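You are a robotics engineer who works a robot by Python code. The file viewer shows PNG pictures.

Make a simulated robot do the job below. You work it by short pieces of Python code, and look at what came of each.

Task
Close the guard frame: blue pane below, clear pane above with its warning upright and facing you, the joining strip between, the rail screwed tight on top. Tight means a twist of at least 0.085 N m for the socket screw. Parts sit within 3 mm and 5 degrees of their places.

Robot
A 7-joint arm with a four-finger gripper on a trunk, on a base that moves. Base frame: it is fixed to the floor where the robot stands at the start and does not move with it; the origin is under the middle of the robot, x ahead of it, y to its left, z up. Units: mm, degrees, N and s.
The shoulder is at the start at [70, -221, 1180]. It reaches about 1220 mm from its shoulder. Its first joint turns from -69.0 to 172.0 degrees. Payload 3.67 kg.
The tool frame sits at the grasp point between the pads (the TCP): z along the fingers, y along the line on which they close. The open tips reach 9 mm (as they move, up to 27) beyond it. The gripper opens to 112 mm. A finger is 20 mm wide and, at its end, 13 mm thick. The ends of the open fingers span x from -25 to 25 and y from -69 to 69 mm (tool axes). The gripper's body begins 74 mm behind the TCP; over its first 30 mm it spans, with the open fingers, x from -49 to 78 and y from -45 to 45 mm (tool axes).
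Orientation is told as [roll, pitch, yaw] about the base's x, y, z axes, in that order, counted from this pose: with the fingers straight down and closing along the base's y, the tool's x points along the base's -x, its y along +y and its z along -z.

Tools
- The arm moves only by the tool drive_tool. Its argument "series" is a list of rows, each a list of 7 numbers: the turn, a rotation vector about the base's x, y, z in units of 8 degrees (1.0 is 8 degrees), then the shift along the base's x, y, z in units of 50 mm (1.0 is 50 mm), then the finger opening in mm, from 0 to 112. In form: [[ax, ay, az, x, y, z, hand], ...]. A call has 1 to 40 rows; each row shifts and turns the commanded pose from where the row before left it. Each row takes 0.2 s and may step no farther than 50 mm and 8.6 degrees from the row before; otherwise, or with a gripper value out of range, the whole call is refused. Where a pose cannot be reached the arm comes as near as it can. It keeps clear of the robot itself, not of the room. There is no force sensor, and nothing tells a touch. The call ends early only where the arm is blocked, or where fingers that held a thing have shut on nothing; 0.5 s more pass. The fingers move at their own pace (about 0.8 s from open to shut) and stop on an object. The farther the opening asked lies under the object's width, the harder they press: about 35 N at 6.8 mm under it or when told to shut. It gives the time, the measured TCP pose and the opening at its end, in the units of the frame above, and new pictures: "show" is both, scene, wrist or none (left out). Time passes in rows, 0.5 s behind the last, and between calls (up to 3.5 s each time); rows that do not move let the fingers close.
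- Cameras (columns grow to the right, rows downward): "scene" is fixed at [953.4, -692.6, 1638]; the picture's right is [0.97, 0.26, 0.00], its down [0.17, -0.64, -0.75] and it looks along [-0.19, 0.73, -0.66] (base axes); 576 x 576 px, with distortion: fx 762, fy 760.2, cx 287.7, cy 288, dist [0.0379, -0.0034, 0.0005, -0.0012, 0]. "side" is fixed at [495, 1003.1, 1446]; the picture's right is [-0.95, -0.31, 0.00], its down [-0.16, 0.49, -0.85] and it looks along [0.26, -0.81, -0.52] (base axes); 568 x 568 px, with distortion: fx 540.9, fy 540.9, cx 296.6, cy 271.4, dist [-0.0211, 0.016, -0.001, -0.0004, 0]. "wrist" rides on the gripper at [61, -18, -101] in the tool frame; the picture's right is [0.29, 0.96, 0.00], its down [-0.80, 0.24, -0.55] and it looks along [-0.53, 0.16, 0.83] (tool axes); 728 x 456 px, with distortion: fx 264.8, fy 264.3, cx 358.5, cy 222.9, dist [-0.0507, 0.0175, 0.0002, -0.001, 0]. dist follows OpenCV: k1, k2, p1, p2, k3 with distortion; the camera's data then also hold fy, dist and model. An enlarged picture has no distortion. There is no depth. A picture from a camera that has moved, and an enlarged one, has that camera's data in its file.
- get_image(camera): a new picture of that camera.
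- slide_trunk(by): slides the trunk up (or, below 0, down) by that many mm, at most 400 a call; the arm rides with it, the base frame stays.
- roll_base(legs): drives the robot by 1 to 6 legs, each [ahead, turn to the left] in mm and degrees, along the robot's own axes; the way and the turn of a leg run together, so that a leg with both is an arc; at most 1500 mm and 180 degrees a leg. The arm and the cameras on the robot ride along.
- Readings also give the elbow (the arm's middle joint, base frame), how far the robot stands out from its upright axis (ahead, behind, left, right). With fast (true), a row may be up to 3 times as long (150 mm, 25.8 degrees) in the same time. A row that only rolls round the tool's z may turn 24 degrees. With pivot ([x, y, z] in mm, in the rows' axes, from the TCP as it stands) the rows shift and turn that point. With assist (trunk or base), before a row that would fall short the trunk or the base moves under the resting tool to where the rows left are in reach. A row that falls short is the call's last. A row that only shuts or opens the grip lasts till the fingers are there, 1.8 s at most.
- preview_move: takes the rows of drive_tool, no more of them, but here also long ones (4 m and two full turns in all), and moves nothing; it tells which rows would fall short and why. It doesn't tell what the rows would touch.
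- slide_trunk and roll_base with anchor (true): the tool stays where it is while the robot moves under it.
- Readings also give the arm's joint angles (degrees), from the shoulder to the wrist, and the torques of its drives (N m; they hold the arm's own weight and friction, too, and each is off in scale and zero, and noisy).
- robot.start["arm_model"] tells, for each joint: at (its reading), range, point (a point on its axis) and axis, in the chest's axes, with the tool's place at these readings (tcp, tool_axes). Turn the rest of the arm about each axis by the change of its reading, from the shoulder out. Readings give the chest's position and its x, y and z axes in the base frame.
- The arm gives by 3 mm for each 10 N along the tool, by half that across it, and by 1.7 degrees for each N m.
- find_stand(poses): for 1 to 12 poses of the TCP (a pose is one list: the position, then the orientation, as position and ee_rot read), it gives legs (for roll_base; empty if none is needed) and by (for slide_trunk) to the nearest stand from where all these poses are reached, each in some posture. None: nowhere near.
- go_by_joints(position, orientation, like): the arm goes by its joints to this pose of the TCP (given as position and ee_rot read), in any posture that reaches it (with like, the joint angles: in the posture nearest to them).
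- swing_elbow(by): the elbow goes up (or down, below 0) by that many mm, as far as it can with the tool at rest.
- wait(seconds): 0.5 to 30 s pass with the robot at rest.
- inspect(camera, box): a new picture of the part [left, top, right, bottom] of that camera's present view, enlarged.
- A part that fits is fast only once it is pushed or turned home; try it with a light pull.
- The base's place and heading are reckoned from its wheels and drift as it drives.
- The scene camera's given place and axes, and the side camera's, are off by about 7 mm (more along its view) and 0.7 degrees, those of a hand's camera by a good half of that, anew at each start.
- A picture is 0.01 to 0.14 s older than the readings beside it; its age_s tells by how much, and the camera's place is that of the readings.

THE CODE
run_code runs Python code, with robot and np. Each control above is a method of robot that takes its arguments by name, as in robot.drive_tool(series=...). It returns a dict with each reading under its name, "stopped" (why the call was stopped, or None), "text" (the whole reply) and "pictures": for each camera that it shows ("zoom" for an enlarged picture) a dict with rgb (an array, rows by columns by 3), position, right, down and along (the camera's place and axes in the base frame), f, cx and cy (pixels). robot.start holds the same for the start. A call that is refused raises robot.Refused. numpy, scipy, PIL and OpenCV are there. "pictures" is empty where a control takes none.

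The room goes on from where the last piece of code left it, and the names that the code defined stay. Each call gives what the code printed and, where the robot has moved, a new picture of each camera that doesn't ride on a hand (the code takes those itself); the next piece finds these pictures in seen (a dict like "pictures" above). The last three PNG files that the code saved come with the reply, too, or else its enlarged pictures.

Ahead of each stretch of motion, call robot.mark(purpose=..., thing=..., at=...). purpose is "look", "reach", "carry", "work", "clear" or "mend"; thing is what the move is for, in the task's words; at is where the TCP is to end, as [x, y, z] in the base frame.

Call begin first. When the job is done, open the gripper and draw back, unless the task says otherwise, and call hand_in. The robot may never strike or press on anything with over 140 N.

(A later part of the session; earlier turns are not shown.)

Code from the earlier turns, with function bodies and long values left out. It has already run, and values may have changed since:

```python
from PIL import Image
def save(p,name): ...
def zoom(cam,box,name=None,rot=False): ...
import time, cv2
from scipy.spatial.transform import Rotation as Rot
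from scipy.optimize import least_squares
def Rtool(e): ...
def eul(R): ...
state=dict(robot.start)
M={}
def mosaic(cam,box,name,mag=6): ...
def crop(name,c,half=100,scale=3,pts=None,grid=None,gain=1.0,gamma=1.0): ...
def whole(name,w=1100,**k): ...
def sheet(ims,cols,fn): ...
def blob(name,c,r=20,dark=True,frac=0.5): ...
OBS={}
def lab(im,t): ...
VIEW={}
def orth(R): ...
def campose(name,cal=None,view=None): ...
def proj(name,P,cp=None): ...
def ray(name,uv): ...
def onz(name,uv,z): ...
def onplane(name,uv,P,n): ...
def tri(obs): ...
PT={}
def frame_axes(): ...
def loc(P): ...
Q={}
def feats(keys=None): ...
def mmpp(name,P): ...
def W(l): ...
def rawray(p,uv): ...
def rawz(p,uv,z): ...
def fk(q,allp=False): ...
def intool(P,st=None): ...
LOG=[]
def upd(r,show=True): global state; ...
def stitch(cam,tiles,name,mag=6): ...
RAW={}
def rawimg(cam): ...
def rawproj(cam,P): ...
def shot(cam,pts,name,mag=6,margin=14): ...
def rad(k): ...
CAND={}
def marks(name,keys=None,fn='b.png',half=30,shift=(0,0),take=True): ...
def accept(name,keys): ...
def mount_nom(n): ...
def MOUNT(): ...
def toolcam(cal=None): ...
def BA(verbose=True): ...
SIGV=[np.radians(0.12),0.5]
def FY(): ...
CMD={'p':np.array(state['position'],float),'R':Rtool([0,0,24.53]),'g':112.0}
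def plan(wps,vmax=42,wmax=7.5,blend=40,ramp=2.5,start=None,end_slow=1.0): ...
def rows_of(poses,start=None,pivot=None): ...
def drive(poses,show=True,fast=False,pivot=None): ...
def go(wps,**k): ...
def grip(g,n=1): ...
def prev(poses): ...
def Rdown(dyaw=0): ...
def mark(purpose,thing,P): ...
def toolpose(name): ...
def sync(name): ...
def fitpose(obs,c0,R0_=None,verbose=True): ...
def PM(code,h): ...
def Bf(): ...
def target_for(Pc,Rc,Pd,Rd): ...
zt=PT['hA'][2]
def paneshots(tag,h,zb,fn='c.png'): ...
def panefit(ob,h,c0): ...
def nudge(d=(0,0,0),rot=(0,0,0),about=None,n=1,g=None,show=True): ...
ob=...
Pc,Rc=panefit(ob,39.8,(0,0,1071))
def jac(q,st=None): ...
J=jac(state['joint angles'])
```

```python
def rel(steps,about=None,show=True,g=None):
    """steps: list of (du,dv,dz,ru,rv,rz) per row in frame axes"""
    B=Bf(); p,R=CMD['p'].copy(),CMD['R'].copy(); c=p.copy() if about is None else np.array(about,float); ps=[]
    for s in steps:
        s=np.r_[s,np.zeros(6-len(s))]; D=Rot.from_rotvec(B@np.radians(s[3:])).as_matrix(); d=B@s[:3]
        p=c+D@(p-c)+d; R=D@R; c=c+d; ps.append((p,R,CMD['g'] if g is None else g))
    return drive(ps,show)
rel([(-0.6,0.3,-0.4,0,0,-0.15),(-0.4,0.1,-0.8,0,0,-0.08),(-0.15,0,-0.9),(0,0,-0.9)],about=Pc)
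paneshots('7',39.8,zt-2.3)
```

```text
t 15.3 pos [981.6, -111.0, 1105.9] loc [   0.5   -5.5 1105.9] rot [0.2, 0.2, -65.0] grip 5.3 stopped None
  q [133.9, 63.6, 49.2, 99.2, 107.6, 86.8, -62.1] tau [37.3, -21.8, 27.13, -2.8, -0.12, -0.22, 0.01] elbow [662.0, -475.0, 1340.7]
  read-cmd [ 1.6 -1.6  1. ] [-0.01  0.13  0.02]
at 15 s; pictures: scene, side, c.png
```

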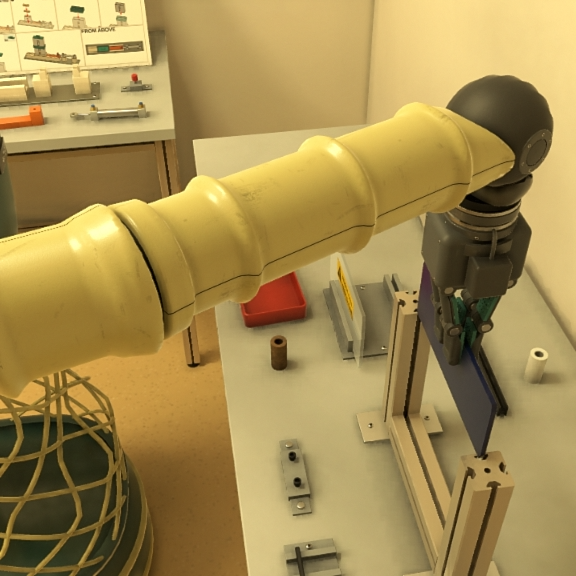

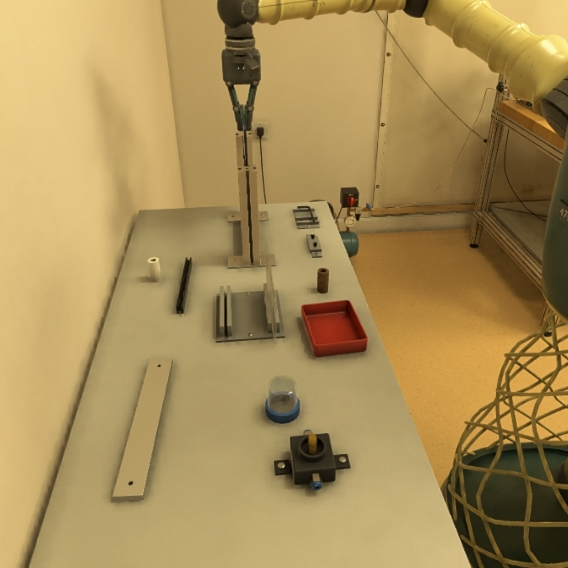

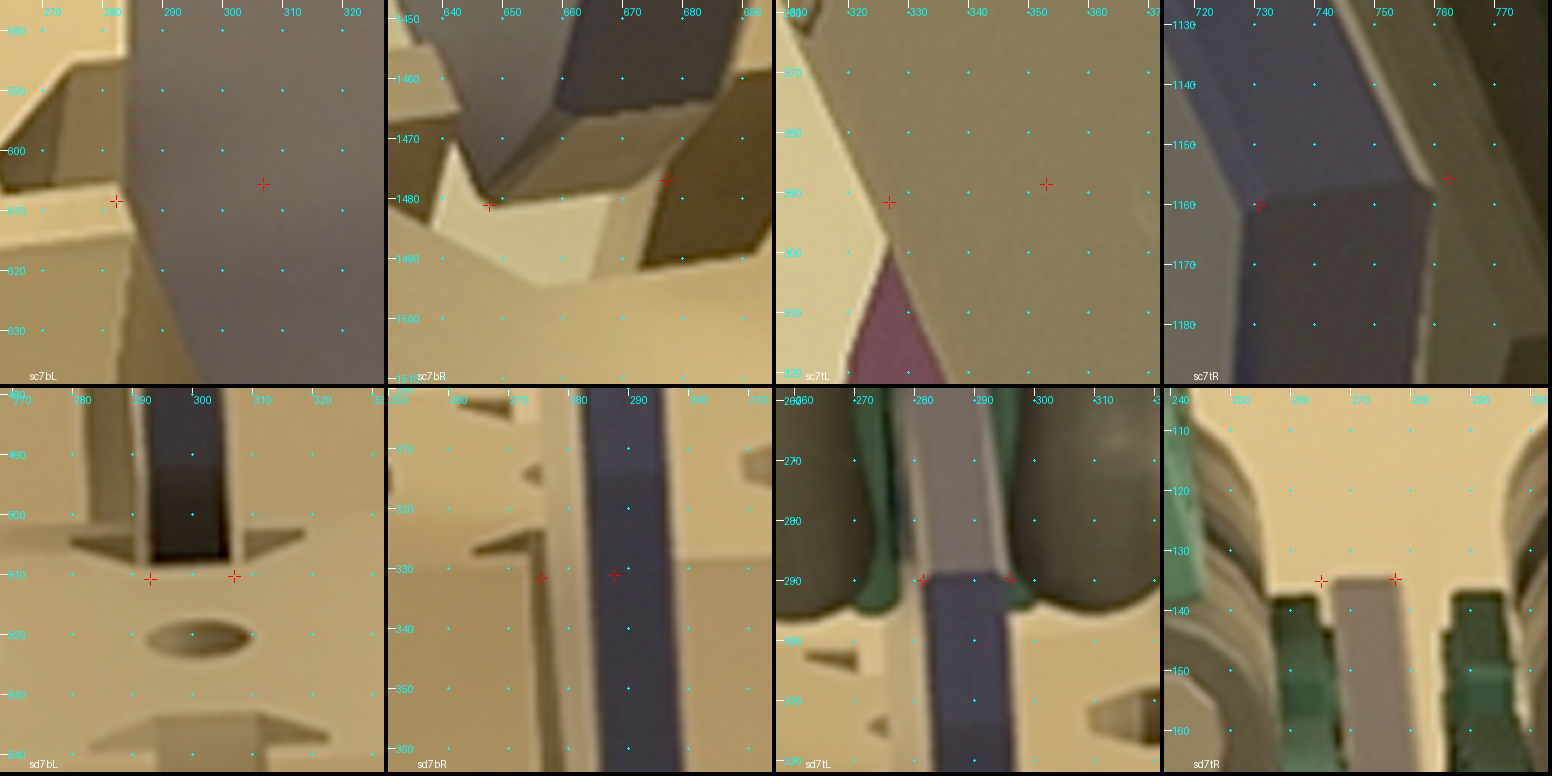

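```python
def goby(d,**k):
    return go([(CMD['p']+Bf()@np.array(d,float),None,None)],**k)
r=goby((0,0.3,-187),vmax=18,ramp=3)
paneshots('8',39.8,zt-189.2)
Image.fromarray(rawimg('wrist')['rgb']).save('a.png')
```

```text
t 18.4 pos [981.2, -111.4, 919.0] loc [ -0.   -5.7 919. ] rot [0.7, 0.0, -64.7] grip 5.3 stopped None
  q [121.1, 64.3, 45.0, 101.9, 99.4, 70.9, -59.9] tau [38.41, -15.53, 24.96, -0.44, 0.3, 0.13, -0.04] elbow [687.5, -466.9, 1285.6]
  read-cmd [ 1.3 -2.3  1.1] [ 0.02 -0.4   0.32]
at 18 s; pictures: scene, side, c.png, a.png
```

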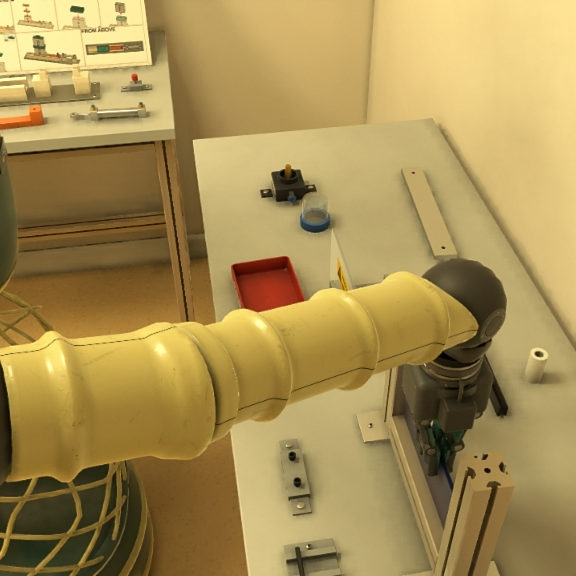

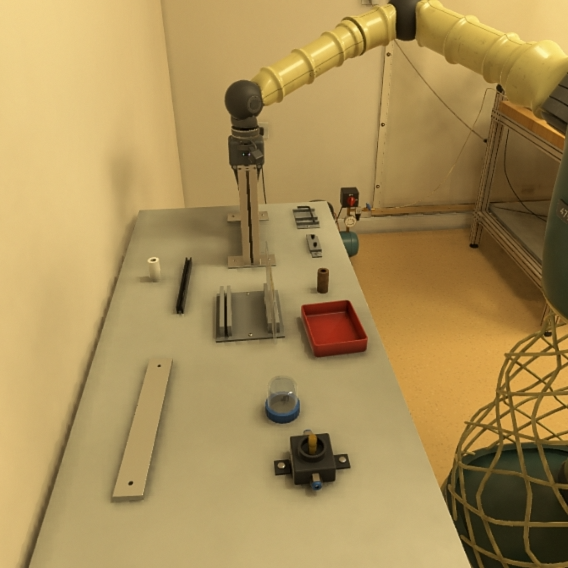

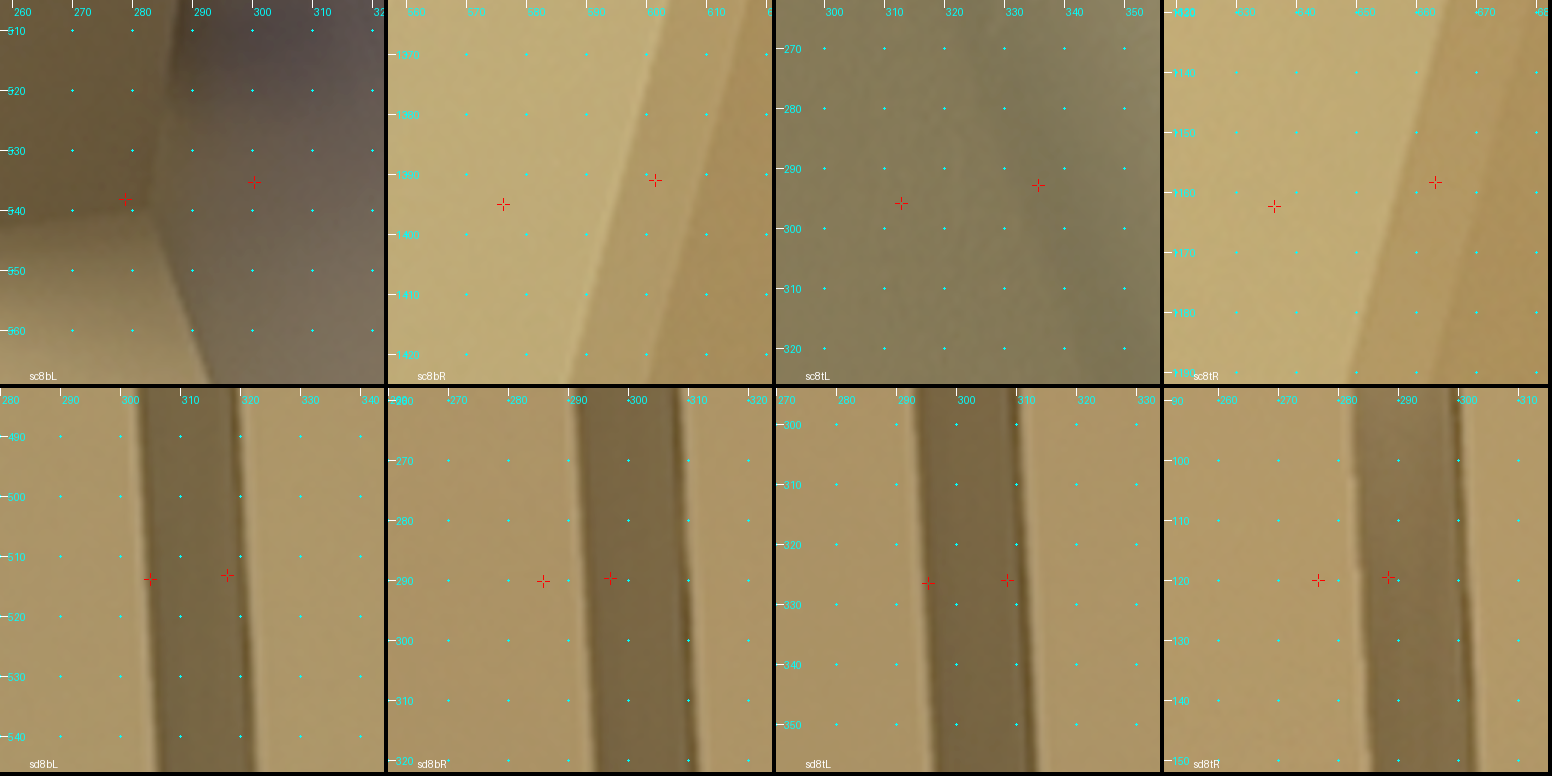

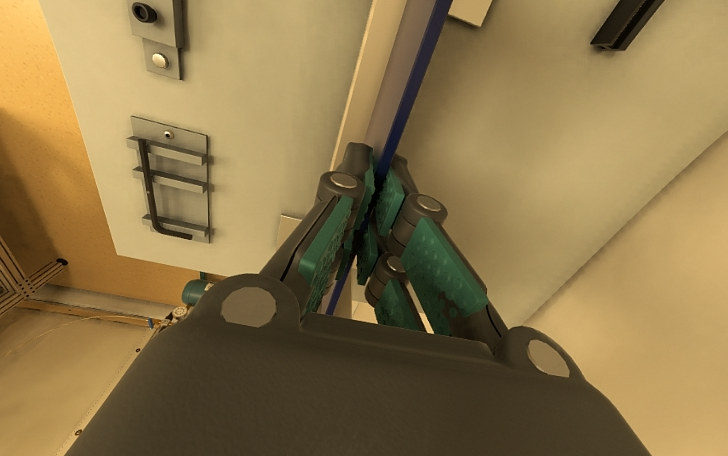

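```python
mark('work','blue pane',W((0,-5,914)))
rel([(0,0,-2.5),(0,0,-2),(0,0,-1.2)])
def clearance(st=None):
    st=state if st is None else st
    e=np.array(st['elbow']); w=np.array(st['position'])-Rtool(st['ee_rot'])[:,2]*221.5; out=[]
    for vv in (120,-120):
        ts=np.linspace(0,1,50)[:,None]; L=np.array([loc(p) for p in e+(w-e)*ts])
        d=np.c_[np.maximum(np.abs(L[:,0])-20,0),np.maximum(np.abs(L[:,1]-vv)-20,0),np.maximum(L[:,2]-PT['hA'][2],0)]
        out.append((np.linalg.norm(d,axis=1)-(65-18*ts[:,0])).min().round())
    print('elbow loc',loc(e).round(),'forearm clearance A,B',out)
feats(['st'])
sc=(Q['st_tL_f']+Q['st_tL_b']+Q['st_tR_f']+Q['st_tR_b'])/4; d=(Q['st_tL_f']+Q['st_tL_b']-Q['st_tR_f']-Q['st_tR_b'])/2
syaw=np.degrees(np.arctan2(d[1],d[0]))-90-FY(); sl=loc(sc); print(sl,syaw,np.linalg.norm(d))
mark('clear','blue pane',W((0,-5,1080)))
grip(22)
mark('reach','joining strip',W((sl[0],sl[1]-5,832)))
go([(W((0,-6,960)),Rdown(),26),(W((95,-6,1020)),Rdown(),30),(W((sl[0],sl[1]-30,1000)),Rdown(syaw),30),(W((sl[0]-0.2,sl[1]-5,880)),Rdown(syaw),30)],blend=[15,60,60])
clearance()
marks('w9'); Image.fromarray(RAW['wrist']['rgb']).save('a.png')
```

```text
t 19.3 pos [981.0, -110.3, 916.1] loc [  0.3  -4.6 916.1] rot [0.9, 0.1, -64.8] grip 5.3 stopped None
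  q [120.8, 64.3, 44.8, 101.7, 99.3, 70.4, -60.0] tau [36.06, -15.8, 24.01, 0.54, 0.7, -0.11, -0.14] elbow [686.9, -463.5, 1286.1]
  read-cmd [ 1.1 -1.2  3.9] [ 0.2  -0.54  0.22]
st_tL_f [979.1 235.2 817.3] [0.03, 0.03] [146.1 308.6 817.3]
st_tL_b [990.9 240.3 817.3] [0.05, 0.05] [158.9 308.1 817.3]
st_tR_f [1056.3   53.1  817.2] [0.05, 0.05] [138.1 111.  817.2]
st_tR_b [1068.3   58.2  817.2] [0.0, 0.0] [151.1 110.5 817.2]
st_bL_f [979.2 235.1 799.5] [0.05, 0.05] [146.  308.5 799.5]
st_bR_f [1056.4   52.9  799.4] [0.07, 0.07] [138.1 110.8 799.4]
st_wL_f [983.7 236.5 810.4] [0.8, 0.8] [150.7 307.9 810.4]
[148.53548473 209.55578286 817.25114333] -2.2826597995348763 197.837643858496
t 19.9 pos [981.0, -110.7, 912.4] loc [  0.1  -5.  912.4] rot [0.9, 0.1, -64.8] grip 21.9 stopped None
  q [120.8, 64.4, 44.8, 101.9, 99.2, 70.3, -59.9] tau [38.33, -16.55, 26.06, -0.92, 0.05, -0.1, 0.0] elbow [688.2, -464.9, 1284.9]
  read-cmd [ 1.1 -1.6  0.2] [ 0.2  -0.54  0.22]
t 23.9 pos [1025.9, 140.7, 881.3] loc [148.  203.2 881.3] rot [0.2, -0.2, -66.5] grip 30.6 stopped None
  q [108.5, 36.7, 50.7, 84.2, 108.9, 64.8, -50.8] tau [55.17, -4.76, 23.43, -3.42, -0.1, -0.16, -0.04] elbow [792.2, -233.6, 1295.6]
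  read-cmd [ 0.3 -1.4  1.3] [-0.1  -0.26  0.51]
elbow loc [-223.  -36. 1296.] forearm clearance A,B [np.float64(74.0), np.float64(195.0)]
at 24 s; pictures: scene, side, b.png, a.png
```

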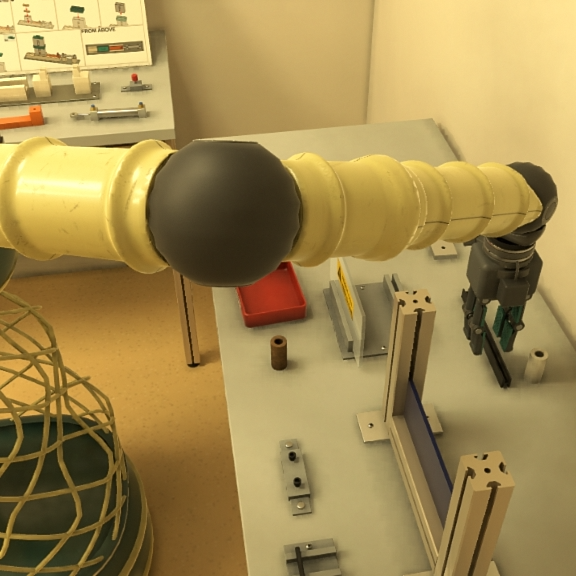

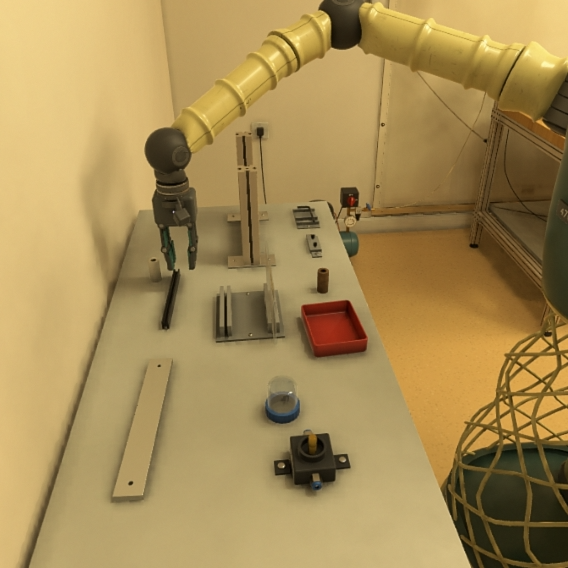

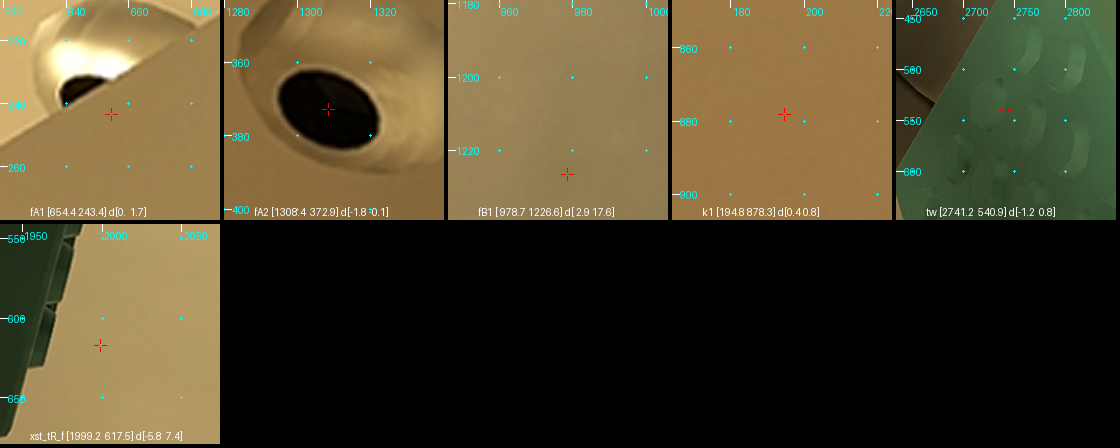

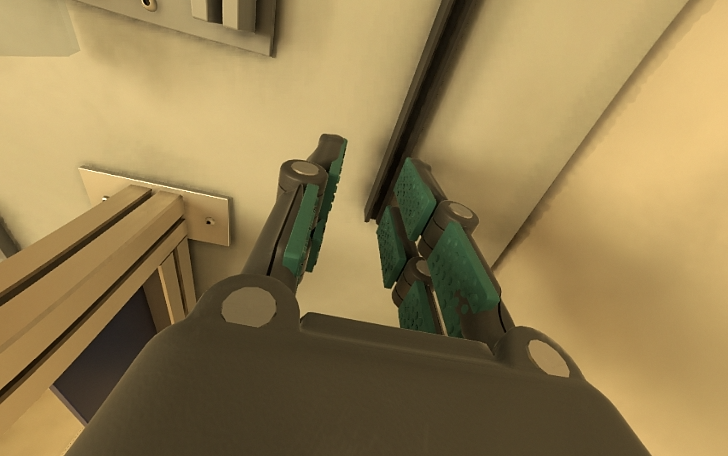

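```python
mosaic('scene',[215,150,570,576],'sc9'); mosaic('side',[100,120,380,510],'sd9')
def diffim(a,b,w=700):
    A=M[a]['rgb'].mean(2);B_=M[b]['rgb'].mean(2); B_=B_*np.median(A)/np.median(B_)
    im=np.clip(np.dstack([A,B_,B_]),0,255).astype(np.uint8); s=w/im.shape[1]
    return Image.fromarray(cv2.resize(im,None,fx=s,fy=s,interpolation=cv2.INTER_AREA))
sheet([diffim('sc0','sc9'),diffim('sd0','sd9',600)],2,'a.png')
sheet([crop('sc9',(1750,1395),50,4,gamma=.6),crop('sd9',(460,920),50,4,gamma=.6),crop('sd9',(392,1225),50,4,gamma=.6),crop('sc9',(1170,1370),50,4,gamma=.6),crop('sc9',(1400,2010),50,4,gamma=.6),crop('sc9',(1520,900),100,2,gamma=.6)],3,'b.png')
mosaic('wrist',[320,180,441,256],'w9b'); M['w9b']['view']='w9'; whole('w9b',900,gamma=.6).save('c.png')
```

```text
at 24 s; pictures: a.png, b.png, c.png
```

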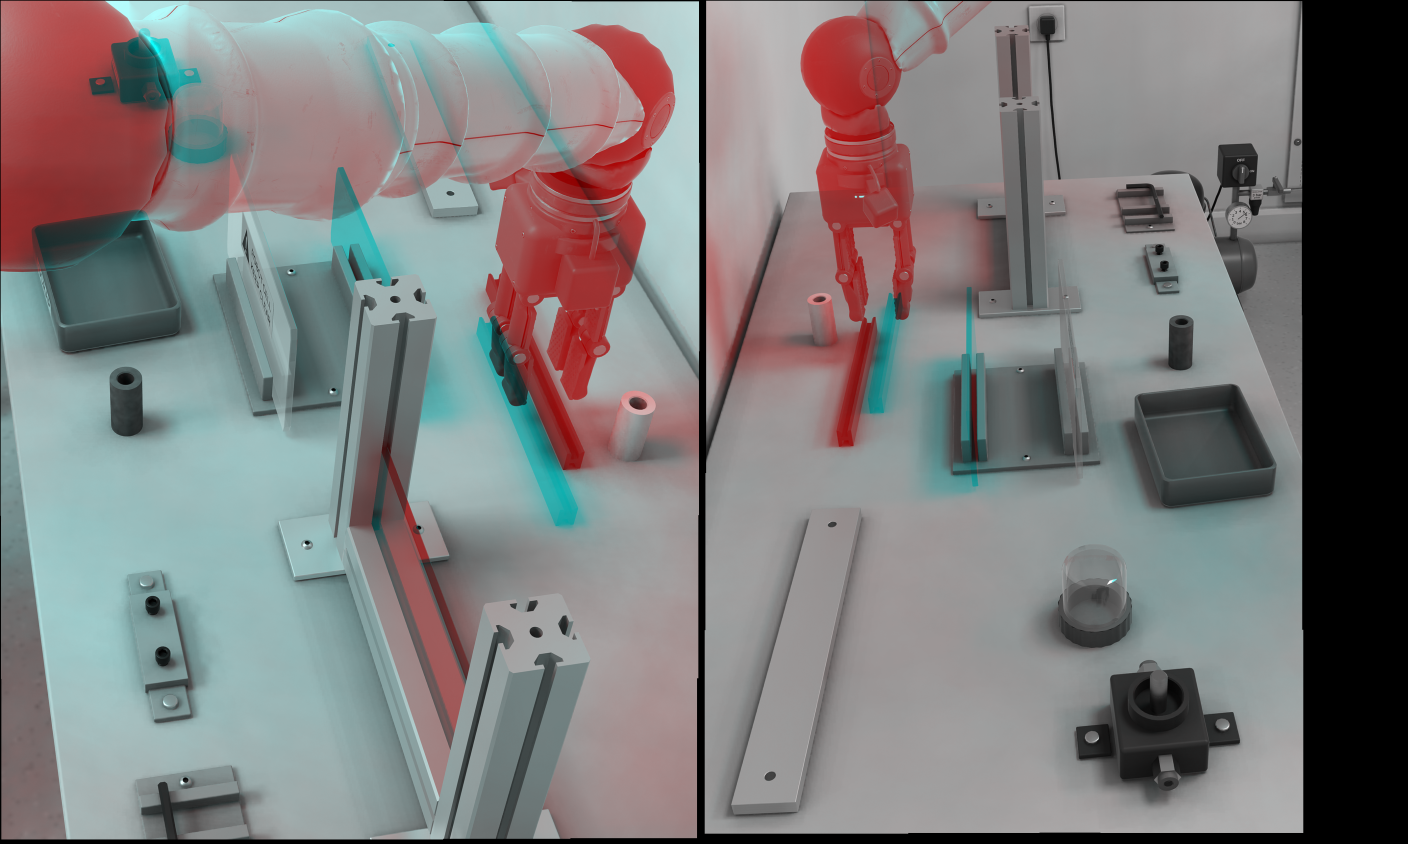

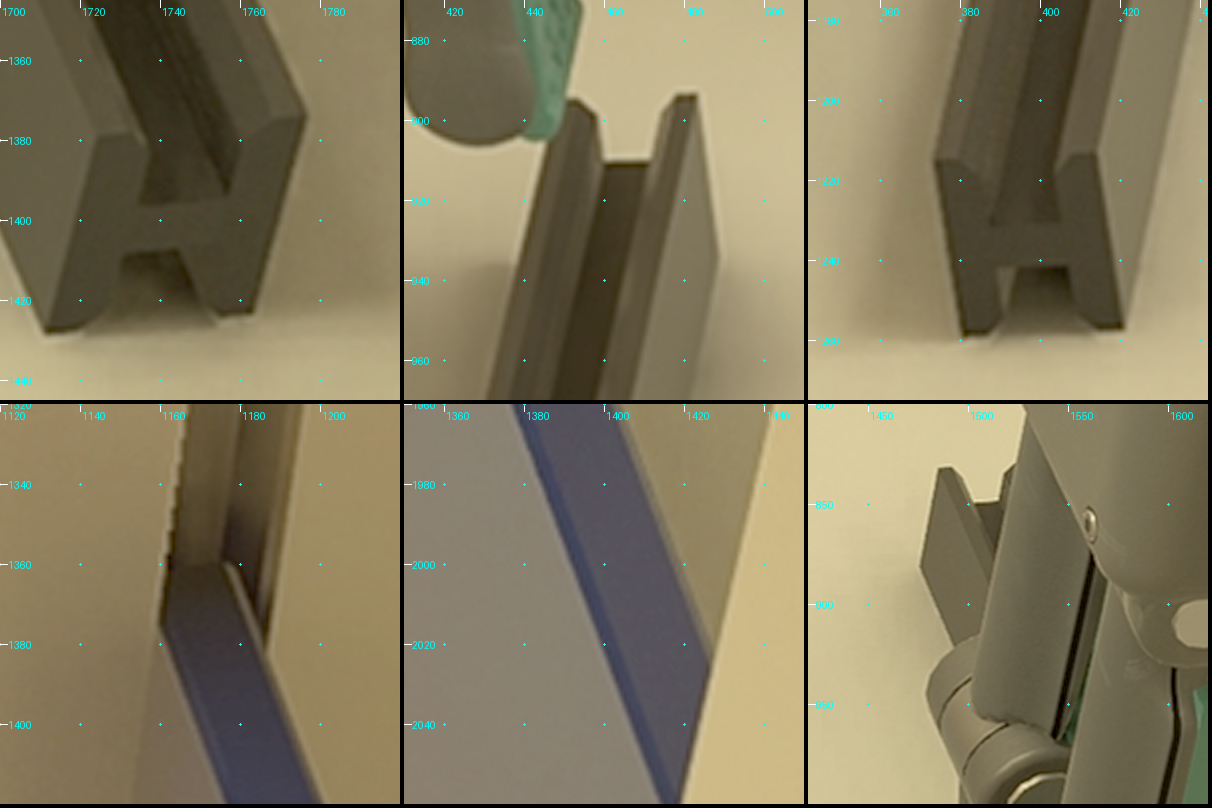

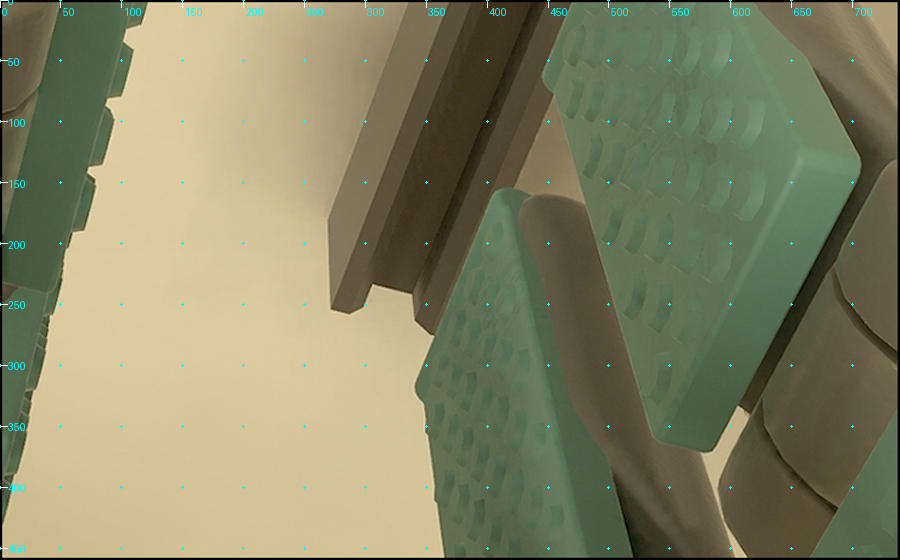

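```python
def SM(k): return (-6.45 if k[2]=='f' else 6.45,98.92*(1 if k[1]=='L' else -1),8.92*(1 if k[0]=='t' else -1))
ob={'sc9':{'tRf':(1724,1378.7),'tRb':(1777,1373),'bRf':(1710.7,1428.5),'bRb':(1763,1423.3),'tLf':(1485,831.5),'bLf':(1475.5,881)},
'sd9':{'tRf':(483,893.2),'bRf':(488.8,933.5),'tLb':(373.3,1214.7),'tLf':(413.5,1213),'bLb':(380.2,1259.2),'bLf':(421,1257.4)}}
def stripfit(ob,c0): return fitpose([(n,SM(k),np.array(uv)) for n,d in ob.items() for k,uv in d.items()],c0)
Sc,SR=stripfit(ob,(170,260,808)); sl=loc(Sc); syaw=np.degrees(Rot.from_matrix(Bf().T@SR).as_rotvec()[2])
O,u,v=frame_axes()
print('blue top at post A',loc(onplane('sc9',(1160.3,1374.5),O+v*100,v)).round(2),loc(onplane('sc9',(1176.5,1359),O+v*103.2,v)).round(2))
for uv in [(1378,1960),(1401.5,1960)]: print(loc(onz('sc9',uv,915.6)).round(2))
print('hand offset by strip corner',(loc(onz('w9b',(271.5,254),817.25))-loc(Sc+SR@SM('tRf'))).round(2),(loc(onz('w9',CAND[('fA2','w9')],PT['fA2'][2]))-loc(PT['fA2'])).round(2))
print('white tube',loc(PT['tw']))
# groove width
print([loc(onplane('sd9',uv,Sc+SR@[0,98.92,0],SR[:,1])).round(2) for uv in [(389.3,1241.7),(407,1241),(387.3,1231),(405,1230.3)]])
```

```text
centre [172.59 258.2  808.41] rot(u,v,z) [ 0.01  0.1  -2.4 ] res [0.3 0.5 0.4 0.1 0.3 0.4 0.3 0.3 0.2 0.5 0.3 0.1]
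blue top at post A [ -2.82 100.   915.4 ] [  1.56 103.2  915.91]
[ -2.83 -47.18 915.6 ]
[  1.47 -47.89 915.6 ]
hand offset by strip corner [-0.52 -0.19 -0.07] [-0.24 -0.05  0.  ]
white tube [213.88087681 171.26517108 848.51431892]
[array([179.48, 356.92, 806.38]), array([173.88, 357.15, 806.35]), array([179.56, 356.91, 810.67]), array([173.98, 357.15, 810.64])]
at 24 s; pictures: none, as the robot has not moved
```

```python
for key in [k for k in OBS if k[0].startswith('xst')]: pass
GONE={'xst_tR_f','xst_tL_b'}
VIEW['w9']=np.r_[0,0,0,Bf()@[0.4,0.1,0]]; sync('w9')
g=Sc+SR@[0,-5,0]; gl=loc(g)
mark('reach','joining strip',W((gl[0],gl[1],831.3)))
go([(W((gl[0],gl[1],862)),Rdown(syaw),30),(W((gl[0],gl[1],831.3)),Rdown(syaw),30)],vmax=22,blend=14,ramp=1.5)
clearance()
shot('side',[Sc+SR@[0,99,0],g],'sd10'); 
pts=proj('sd10',np.array([Sc+SR@SM(k) for k in ['tLb','tLf','bLb','bLf']]))
crop('sd10',proj('sd10',g+SR@[0,40,0]),(150,200),2.2,pts,gamma=.6).save('a.png')
```

```text
true tool [148.52 202.87 879.99] [ 0.14 -0.12 -1.8 ] vs cmd [ 0.19 -1.69 -0.01] [-0.06 -0.18  0.48]
t 25.4 pos [1027.2, 195.1, 831.4] loc [172.4 251.8 831.4] rot [0.1, -0.2, -67.5] grip 30.6 stopped None
  q [103.4, 30.8, 51.5, 78.9, 109.2, 62.4, -48.5] tau [58.95, -2.33, 22.21, -3.01, -0.08, -0.17, -0.03] elbow [802.3, -173.8, 1266.5]
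  read-cmd [ 0.6 -1.2  0.1] [-0.15 -0.17 -0.37]
elbow loc [-188.   14. 1266.] forearm clearance A,B [np.float64(53.0), np.float64(201.0)]
at 25 s; pictures: scene, side, a.png
```

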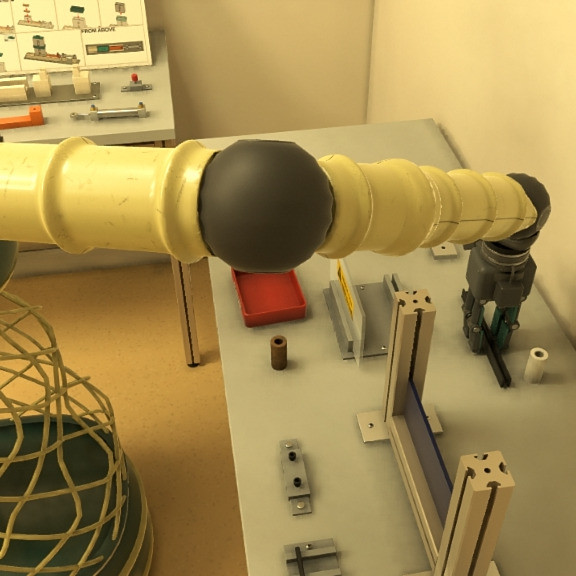

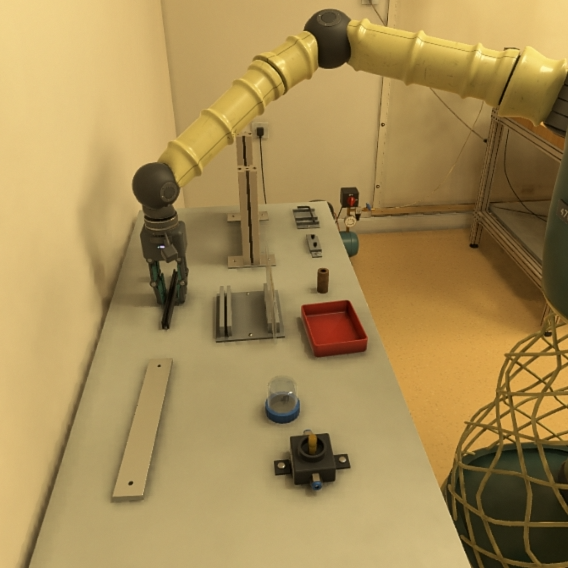

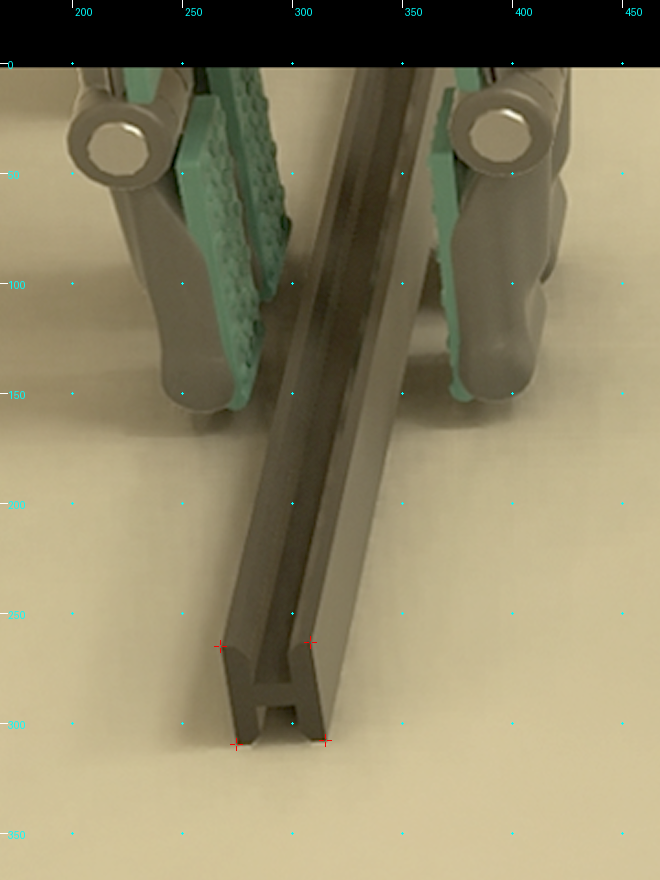

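```python
def here():
    rawimg('wrist'); return toolpose('_wrist')
def synch():
    rawimg('wrist'); sync('_wrist')
r=grip(0)
tp,tR=here(); s_in=(Sc-tp)@tR; print('strip in tool',s_in)
if 9<r['grip_width']<15:
    synch(); vv=-s_in[0]; zs=915.4+8.9+5+s_in[2]
    mark('carry','joining strip',W((0,vv,917.4+s_in[2])))
    l=loc(CMD['p'])
    go([(W((l[0]-2,l[1],900)),None,0),(W((125,150,zs+12)),Rdown(),0),(W((105,vv,zs+3)),Rdown(),0),(W((34,vv,zs)),Rdown(),0)],blend=[35,40,30],ramp=3,vmax=38)
    clearance()
    ends=[W((34,s*99,929)) for s in (1,-1)]
    shot('scene',ends,'sc11'); shot('side',ends,'sd11'); marks('w11',keys=['fB1','k1','fA1','fA2','tw','xsB_top']); shot('wrist',ends[1:],'w11b'); M['w11b']['view']='w11'
    tp,tR=toolpose('w11'); print(loc(tp))
    TS=np.array([[0,1,0],[1,0,0],[0,0,-1.]])
    Sc=tp+tR@[s_in[0],0,s_in[2]]; SR=tR@TS
    def stripviews(L,Sc,SR,fn='c.png'):
        sheet([lab(crop(n,proj(n,Sc+SR@[0,98.9*(1 if e=='L' else -1),0]),hf,200/hf,proj(n,np.array([Sc+SR@SM(a+e+b) for a in 'tb' for b in 'fb'])),gamma=.6),n+e) for n,e,hf in L],3,fn)
    stripviews([('sc11','L',50),('sc11','R',50),('sd11','L',40),('sd11','R',40),('w11b','R',130)],Sc,SR)
```

```text
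t 26.2 pos [1026.8, 195.1, 831.8] loc [172.  252.  831.8] rot [0.2, -0.1, -67.6] grip 13.3 stopped None
  q [103.5, 30.8, 51.5, 79.0, 109.2, 62.4, -48.5] tau [57.17, -2.87, 22.35, -3.03, -0.03, -0.02, -0.01] elbow [803.4, -175.2, 1265.5]
  read-cmd [ 0.2 -1.2  0.5] [-0.02 -0.22 -0.47]
strip in tool [ 5.67876678  1.68322942 23.19079571]
true tool [170.62 252.68 831.61] [ 0.04 -0.18 -2.78] vs cmd [-1.76 -0.52  0.31] [-0.15 -0.11 -0.38]
t 29.7 pos [1016.5, -96.2, 952.4] loc [ 38.4  -7.  952.4] rot [-0.1, 0.1, -64.7] grip 13.3 stopped None
  q [121.1, 60.2, 46.5, 95.5, 104.0, 73.3, -63.3] tau [41.83, -15.52, 25.81, -2.02, 0.02, -0.07, -0.04] elbow [704.9, -439.8, 1305.9]
  read-cmd [ 4.5  0.7 -0.1] [0.05 0.13 0.03]
elbow loc [-390. -185. 1306.] forearm clearance A,B [np.float64(134.0), np.float64(125.0)]
[ 38.01694624  -7.00795709 952.0992996 ]
at 30 s; pictures: scene, side, b.png, c.png
```

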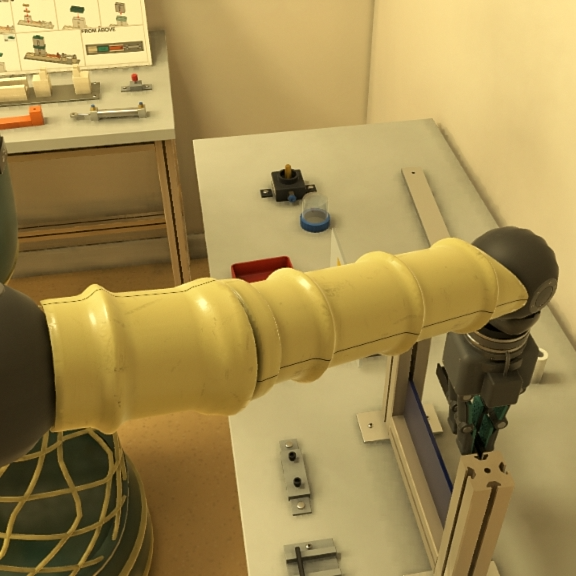

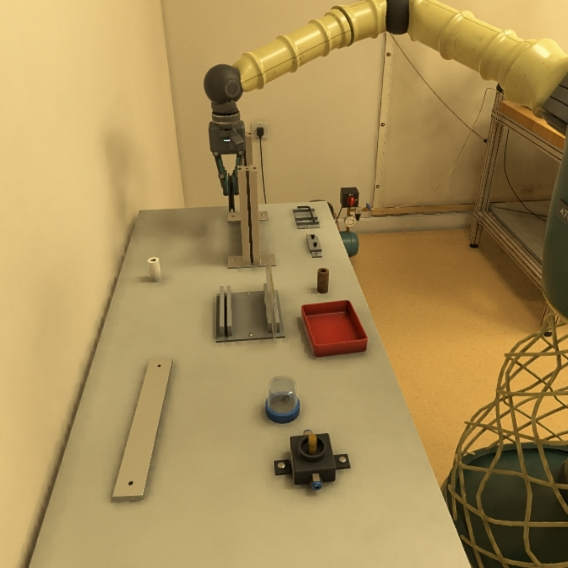

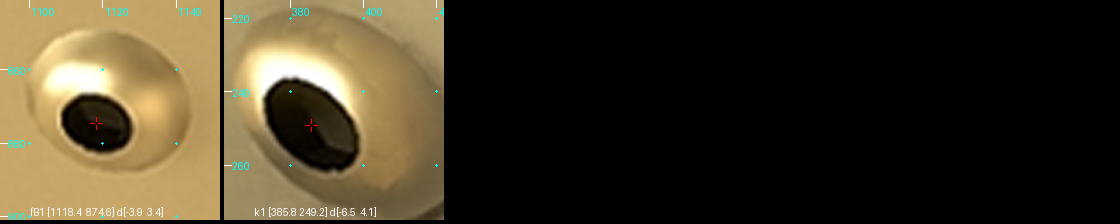

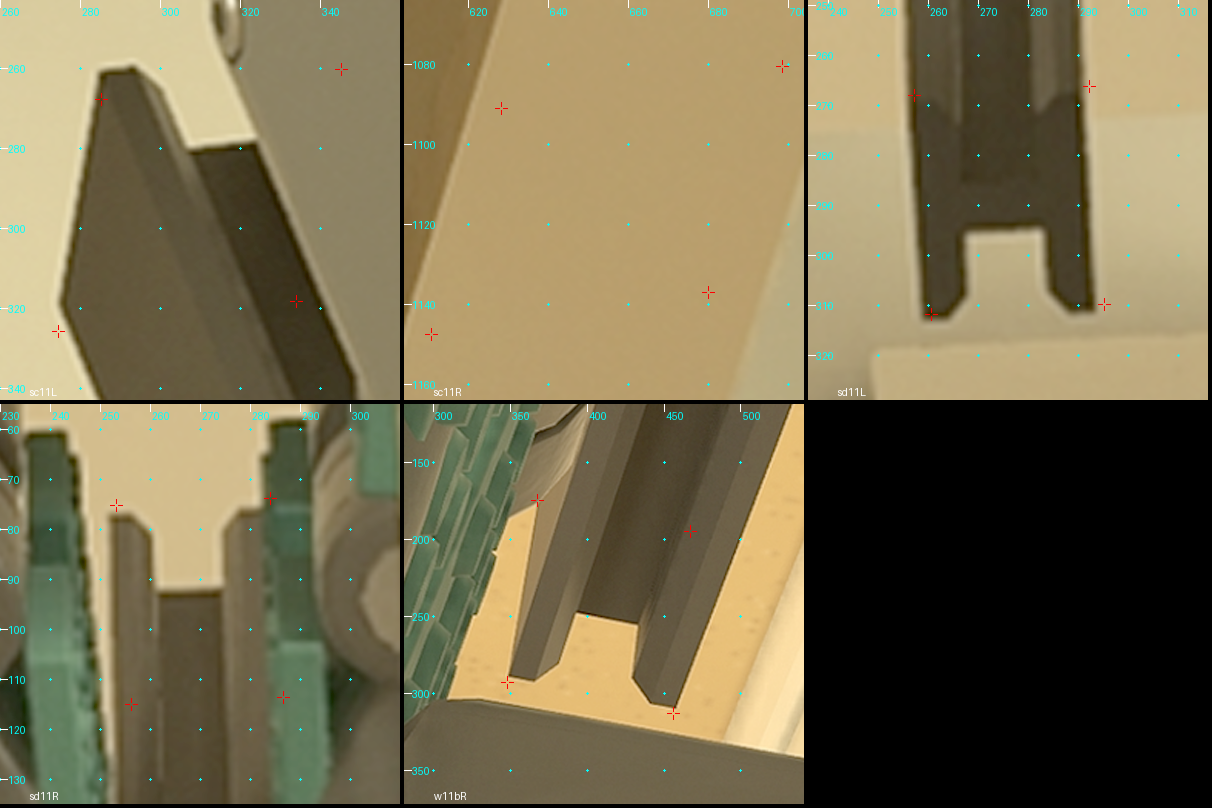

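```python
ob={'sc11':{'tLf':(284.6,260.5),'bLf':(274.5,318.5)},'sd11':{'tLb':(255.2,269.2),'tLf':(290.2,267.6),'bLb':(258.7,313.2),'bLf':(293.4,311.6),'tRb':(251.8,76.7),'tRf':(282.6,75.4)}}
Sc,SR=stripfit(ob,(38,0,929))
accept('w11','fB1 k1'); BA(False)
ob['w11b']={'tRf':(349,289.5),'tRb':(457,310)}
Sc,SR=stripfit(ob,(38,0,929)); tp,tR=toolpose('w11'); print(loc(tp),(Sc-tp)@tR,np.degrees(Rot.from_matrix((tR@TS).T@SR).as_rotvec()))
```

```text
centre [ 38.55   0.56 929.09] rot(u,v,z) [ 0.18 -0.08  0.07] res [0.6 0.6 0.8 0.7 0.3 0.3 0.1 0.1]
O [ 978.69 -106.47 1029.27] yaw 25.25 span 239.94 sd [0.47 0.51 0.82] ex [56.3   8.32] tipres 2.3
scene [-0.14 -1.32 -0.41] [23.8 -7.6  8.3]
side [-0.24 -0.75 -0.44] [15.8  5.3  1.8]
wrist [-0.32 -0.27  0.18] [-2.  -0.9 -4. ]
w0 [ 0.05 -0.06  0.91] [-5.27  6.31  0.1 ]
w1 [ 0.01 -0.03  0.02] [ 0.04  0.14 -0.04]
w11 [ 0.07 -0.05 -0.03] [ 0.07  0.27 -0.24]
w2 [-0.08  0.09 -0.06] [-0.05 -0.43 -0.44]
w4 [0.02 0.05 0.09] [-0.06  0.01  0.69]
centre [ 38.32   0.52 929.22] rot(u,v,z) [ 0.15 -0.01 -0.06] res [0.7 0.6 0.7 0.7 0.4 0.4 1.1 1.  0.1 0.4]
[ 38.39290904  -6.61068711 951.85484034] [ 7.05884284 -0.00920642 22.65812048] [-0.01857094 -0.15896376 -0.07951919]
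at 30 s; pictures: none, as the robot has not moved
```

```python
s_in=(Sc-tp)@tR; sR_in=tR.T@SR
goby((-38.0,-0.6,-1.5),vmax=9,ramp=2)
def wristpose(name,keys,shift=(0,0)):
    marks(name,keys=keys,shift=shift)
def solveview(name,keys):
    key=M[name].get('view',name)
    def res(x): return np.r_[((proj(name,np.array([PT[k] for k in keys]),campose(name,None,{key:x}))-np.array([CAND[(k,name)] for k in keys]))/0.5).ravel(),x/np.array([SIGV[0]*.6]*3+[SIGV[1]]*3)]
    s=least_squares(res,np.zeros(6),x_scale=[1e-3]*3+[1]*3,loss='soft_l1',f_scale=2.5); VIEW[key]=s.x
    tp,tR=toolpose(name); print('view corr',np.degrees(s.x[:3]).round(2),s.x[3:].round(2),'res',np.abs(res(s.x)[:-6]).max().round(1),'tool',loc(tp).round(2),np.degrees(Bf().T@Rot.from_matrix(tR@Rdown().T).as_rotvec()).round(2))
    return tp,tR
marks('w12',keys=['fB1','k1']); tp,tR=solveview('w12',['fB1','k1'])
Sc,SR=tp+tR@s_in,tR@sR_in; print(loc(Sc),loc(Sc+SR@[0,99,-9]),loc(Sc+SR@[0,-99,-9]))
shot('scene',[Sc+SR@[0,99,0]],'sc12'); shot('wrist',[Sc+SR@[0,-99,0]],'w12b'); M['w12b']['view']='w12'
stripviews([('sc12','L',70),('w12b','R',130)],Sc,SR)
```

```text
t 31.4 pos [980.2, -113.0, 948.8] loc [ -1.4  -6.5 948.8] rot [-0.1, 0.0, -64.5] grip 13.3 stopped None
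  q [123.8, 64.4, 45.0, 101.7, 101.4, 74.0, -60.8] tau [37.84, -18.34, 26.29, -1.56, 0.07, -0.16, -0.01] elbow [681.1, -467.8, 1298.9]
  read-cmd [ 2.4  0.6 -2.2] [-0.04  0.09  0.23]
view corr [-0.01 -0.25 -0.63] [1.   1.43 1.63] res 3.5 tool [ -1.66  -6.62 951.48] [-0.02 -0.04 -0.49]
[ -1.59809108   0.43062702 928.81571929] [ -0.58657298  99.41891326 919.74400395] [ -2.54817732 -98.57131757 919.88754464]
at 31 s; pictures: scene, side, b.png, c.png
```

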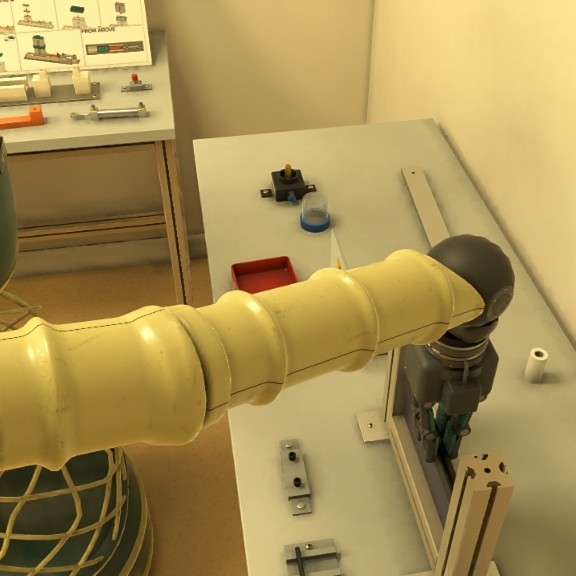

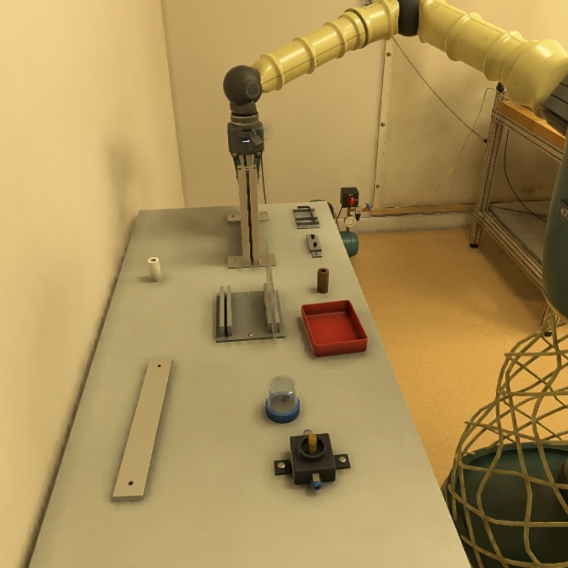

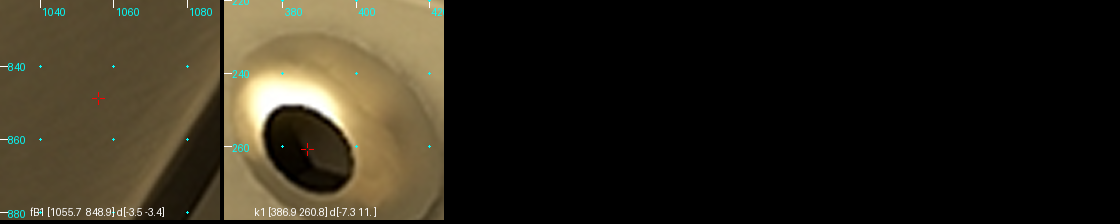

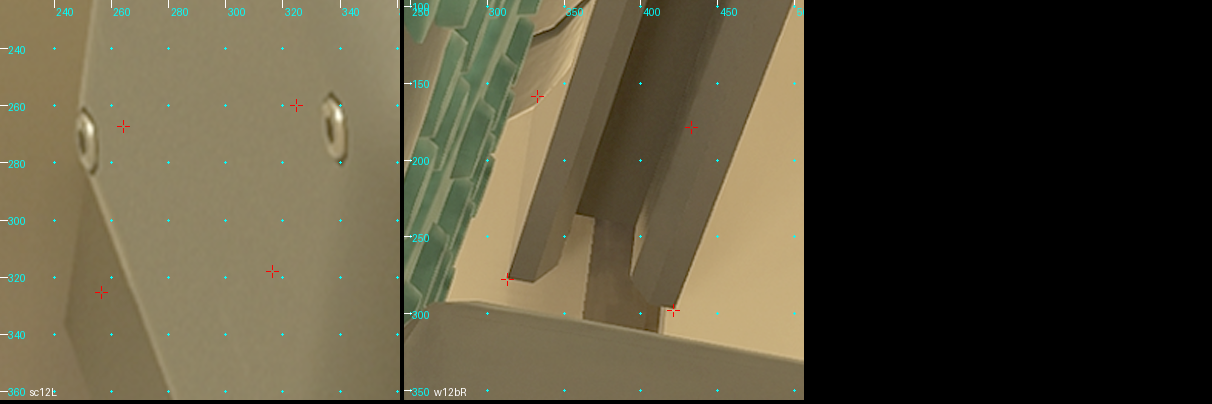

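```python
tp,tR=solveview('w12',['k1']); O,u,v=frame_axes()
pl=loc(onplane('sc12',(243.5,336),O+v*99.2,v)); print('L end front bottom',pl.round(2),'centre u',pl[0]+6.45)
a=loc(onplane('w12b',(314,276.5),O-v*98.7,v)); b=loc(onplane('w12b',(422,296.5),O-v*98.7,v)); c=loc(onplane('w12b',(362.5,303),O-v*100,v)); d=loc(onplane('w12b',(413,312),O-v*100,v))
print(a,b,c,d); uR=(a[0]+b[0]-c[0]-d[0])/2; uL=pl[0]+6.45; print(uL,uR)
du=(-0.35-(uL+uR)/2)*0.8; dy=np.degrees((uL-uR)/198)*0.6
rel([(du*.6,-0.1,-0.6,0,0,dy*.6),(du*.4,0,-1.0,0,0,dy*.4),(0,0,-1.0)])
shot('scene',[Sc+SR@[0,99,0]],'sc13'); shot('wrist',[Sc+SR@[0,-99,0]],'w13b')
tp,tR=toolpose('w13b'); Sc,SR=tp+tR@s_in,tR@sR_in; print(loc(Sc))
stripviews([('sc13','L',70),('w13b','R',130)],Sc,SR)
```

```text
view corr [ 0.08 -0.02 -0.05] [-0.04  1.53 -0.61] res 0.3 tool [ -2.55  -6.11 949.24] [0.15 0.14 0.1 ]
L end front bottom [ -9.66  99.2  917.18] centre u -3.207408937115779
[ -8.88659506 -98.7        934.55020797] [  4.03966322 -98.7        934.48561215] [  -2.673859   -100.          935.91385779] [   3.37902777 -100.          935.84819315]
-3.207408937115779 -2.7760503016337195
t 32.3 pos [982.0, -112.7, 947.6] loc [  0.3  -7.  947.6] rot [-0.1, 0.1, -64.6] grip 13.3 stopped None
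  q [123.5, 64.2, 45.0, 101.2, 101.5, 73.8, -61.0] tau [38.36, -17.89, 26.23, -1.05, -0.15, -0.16, -0.01] elbow [686.8, -466.5, 1295.2]
  read-cmd [ 2.2  0.1 -0.8] [0.05 0.13 0.21]
[ -0.77578775  -0.27316802 924.14472894]
at 32 s; pictures: scene, side, c.png
```

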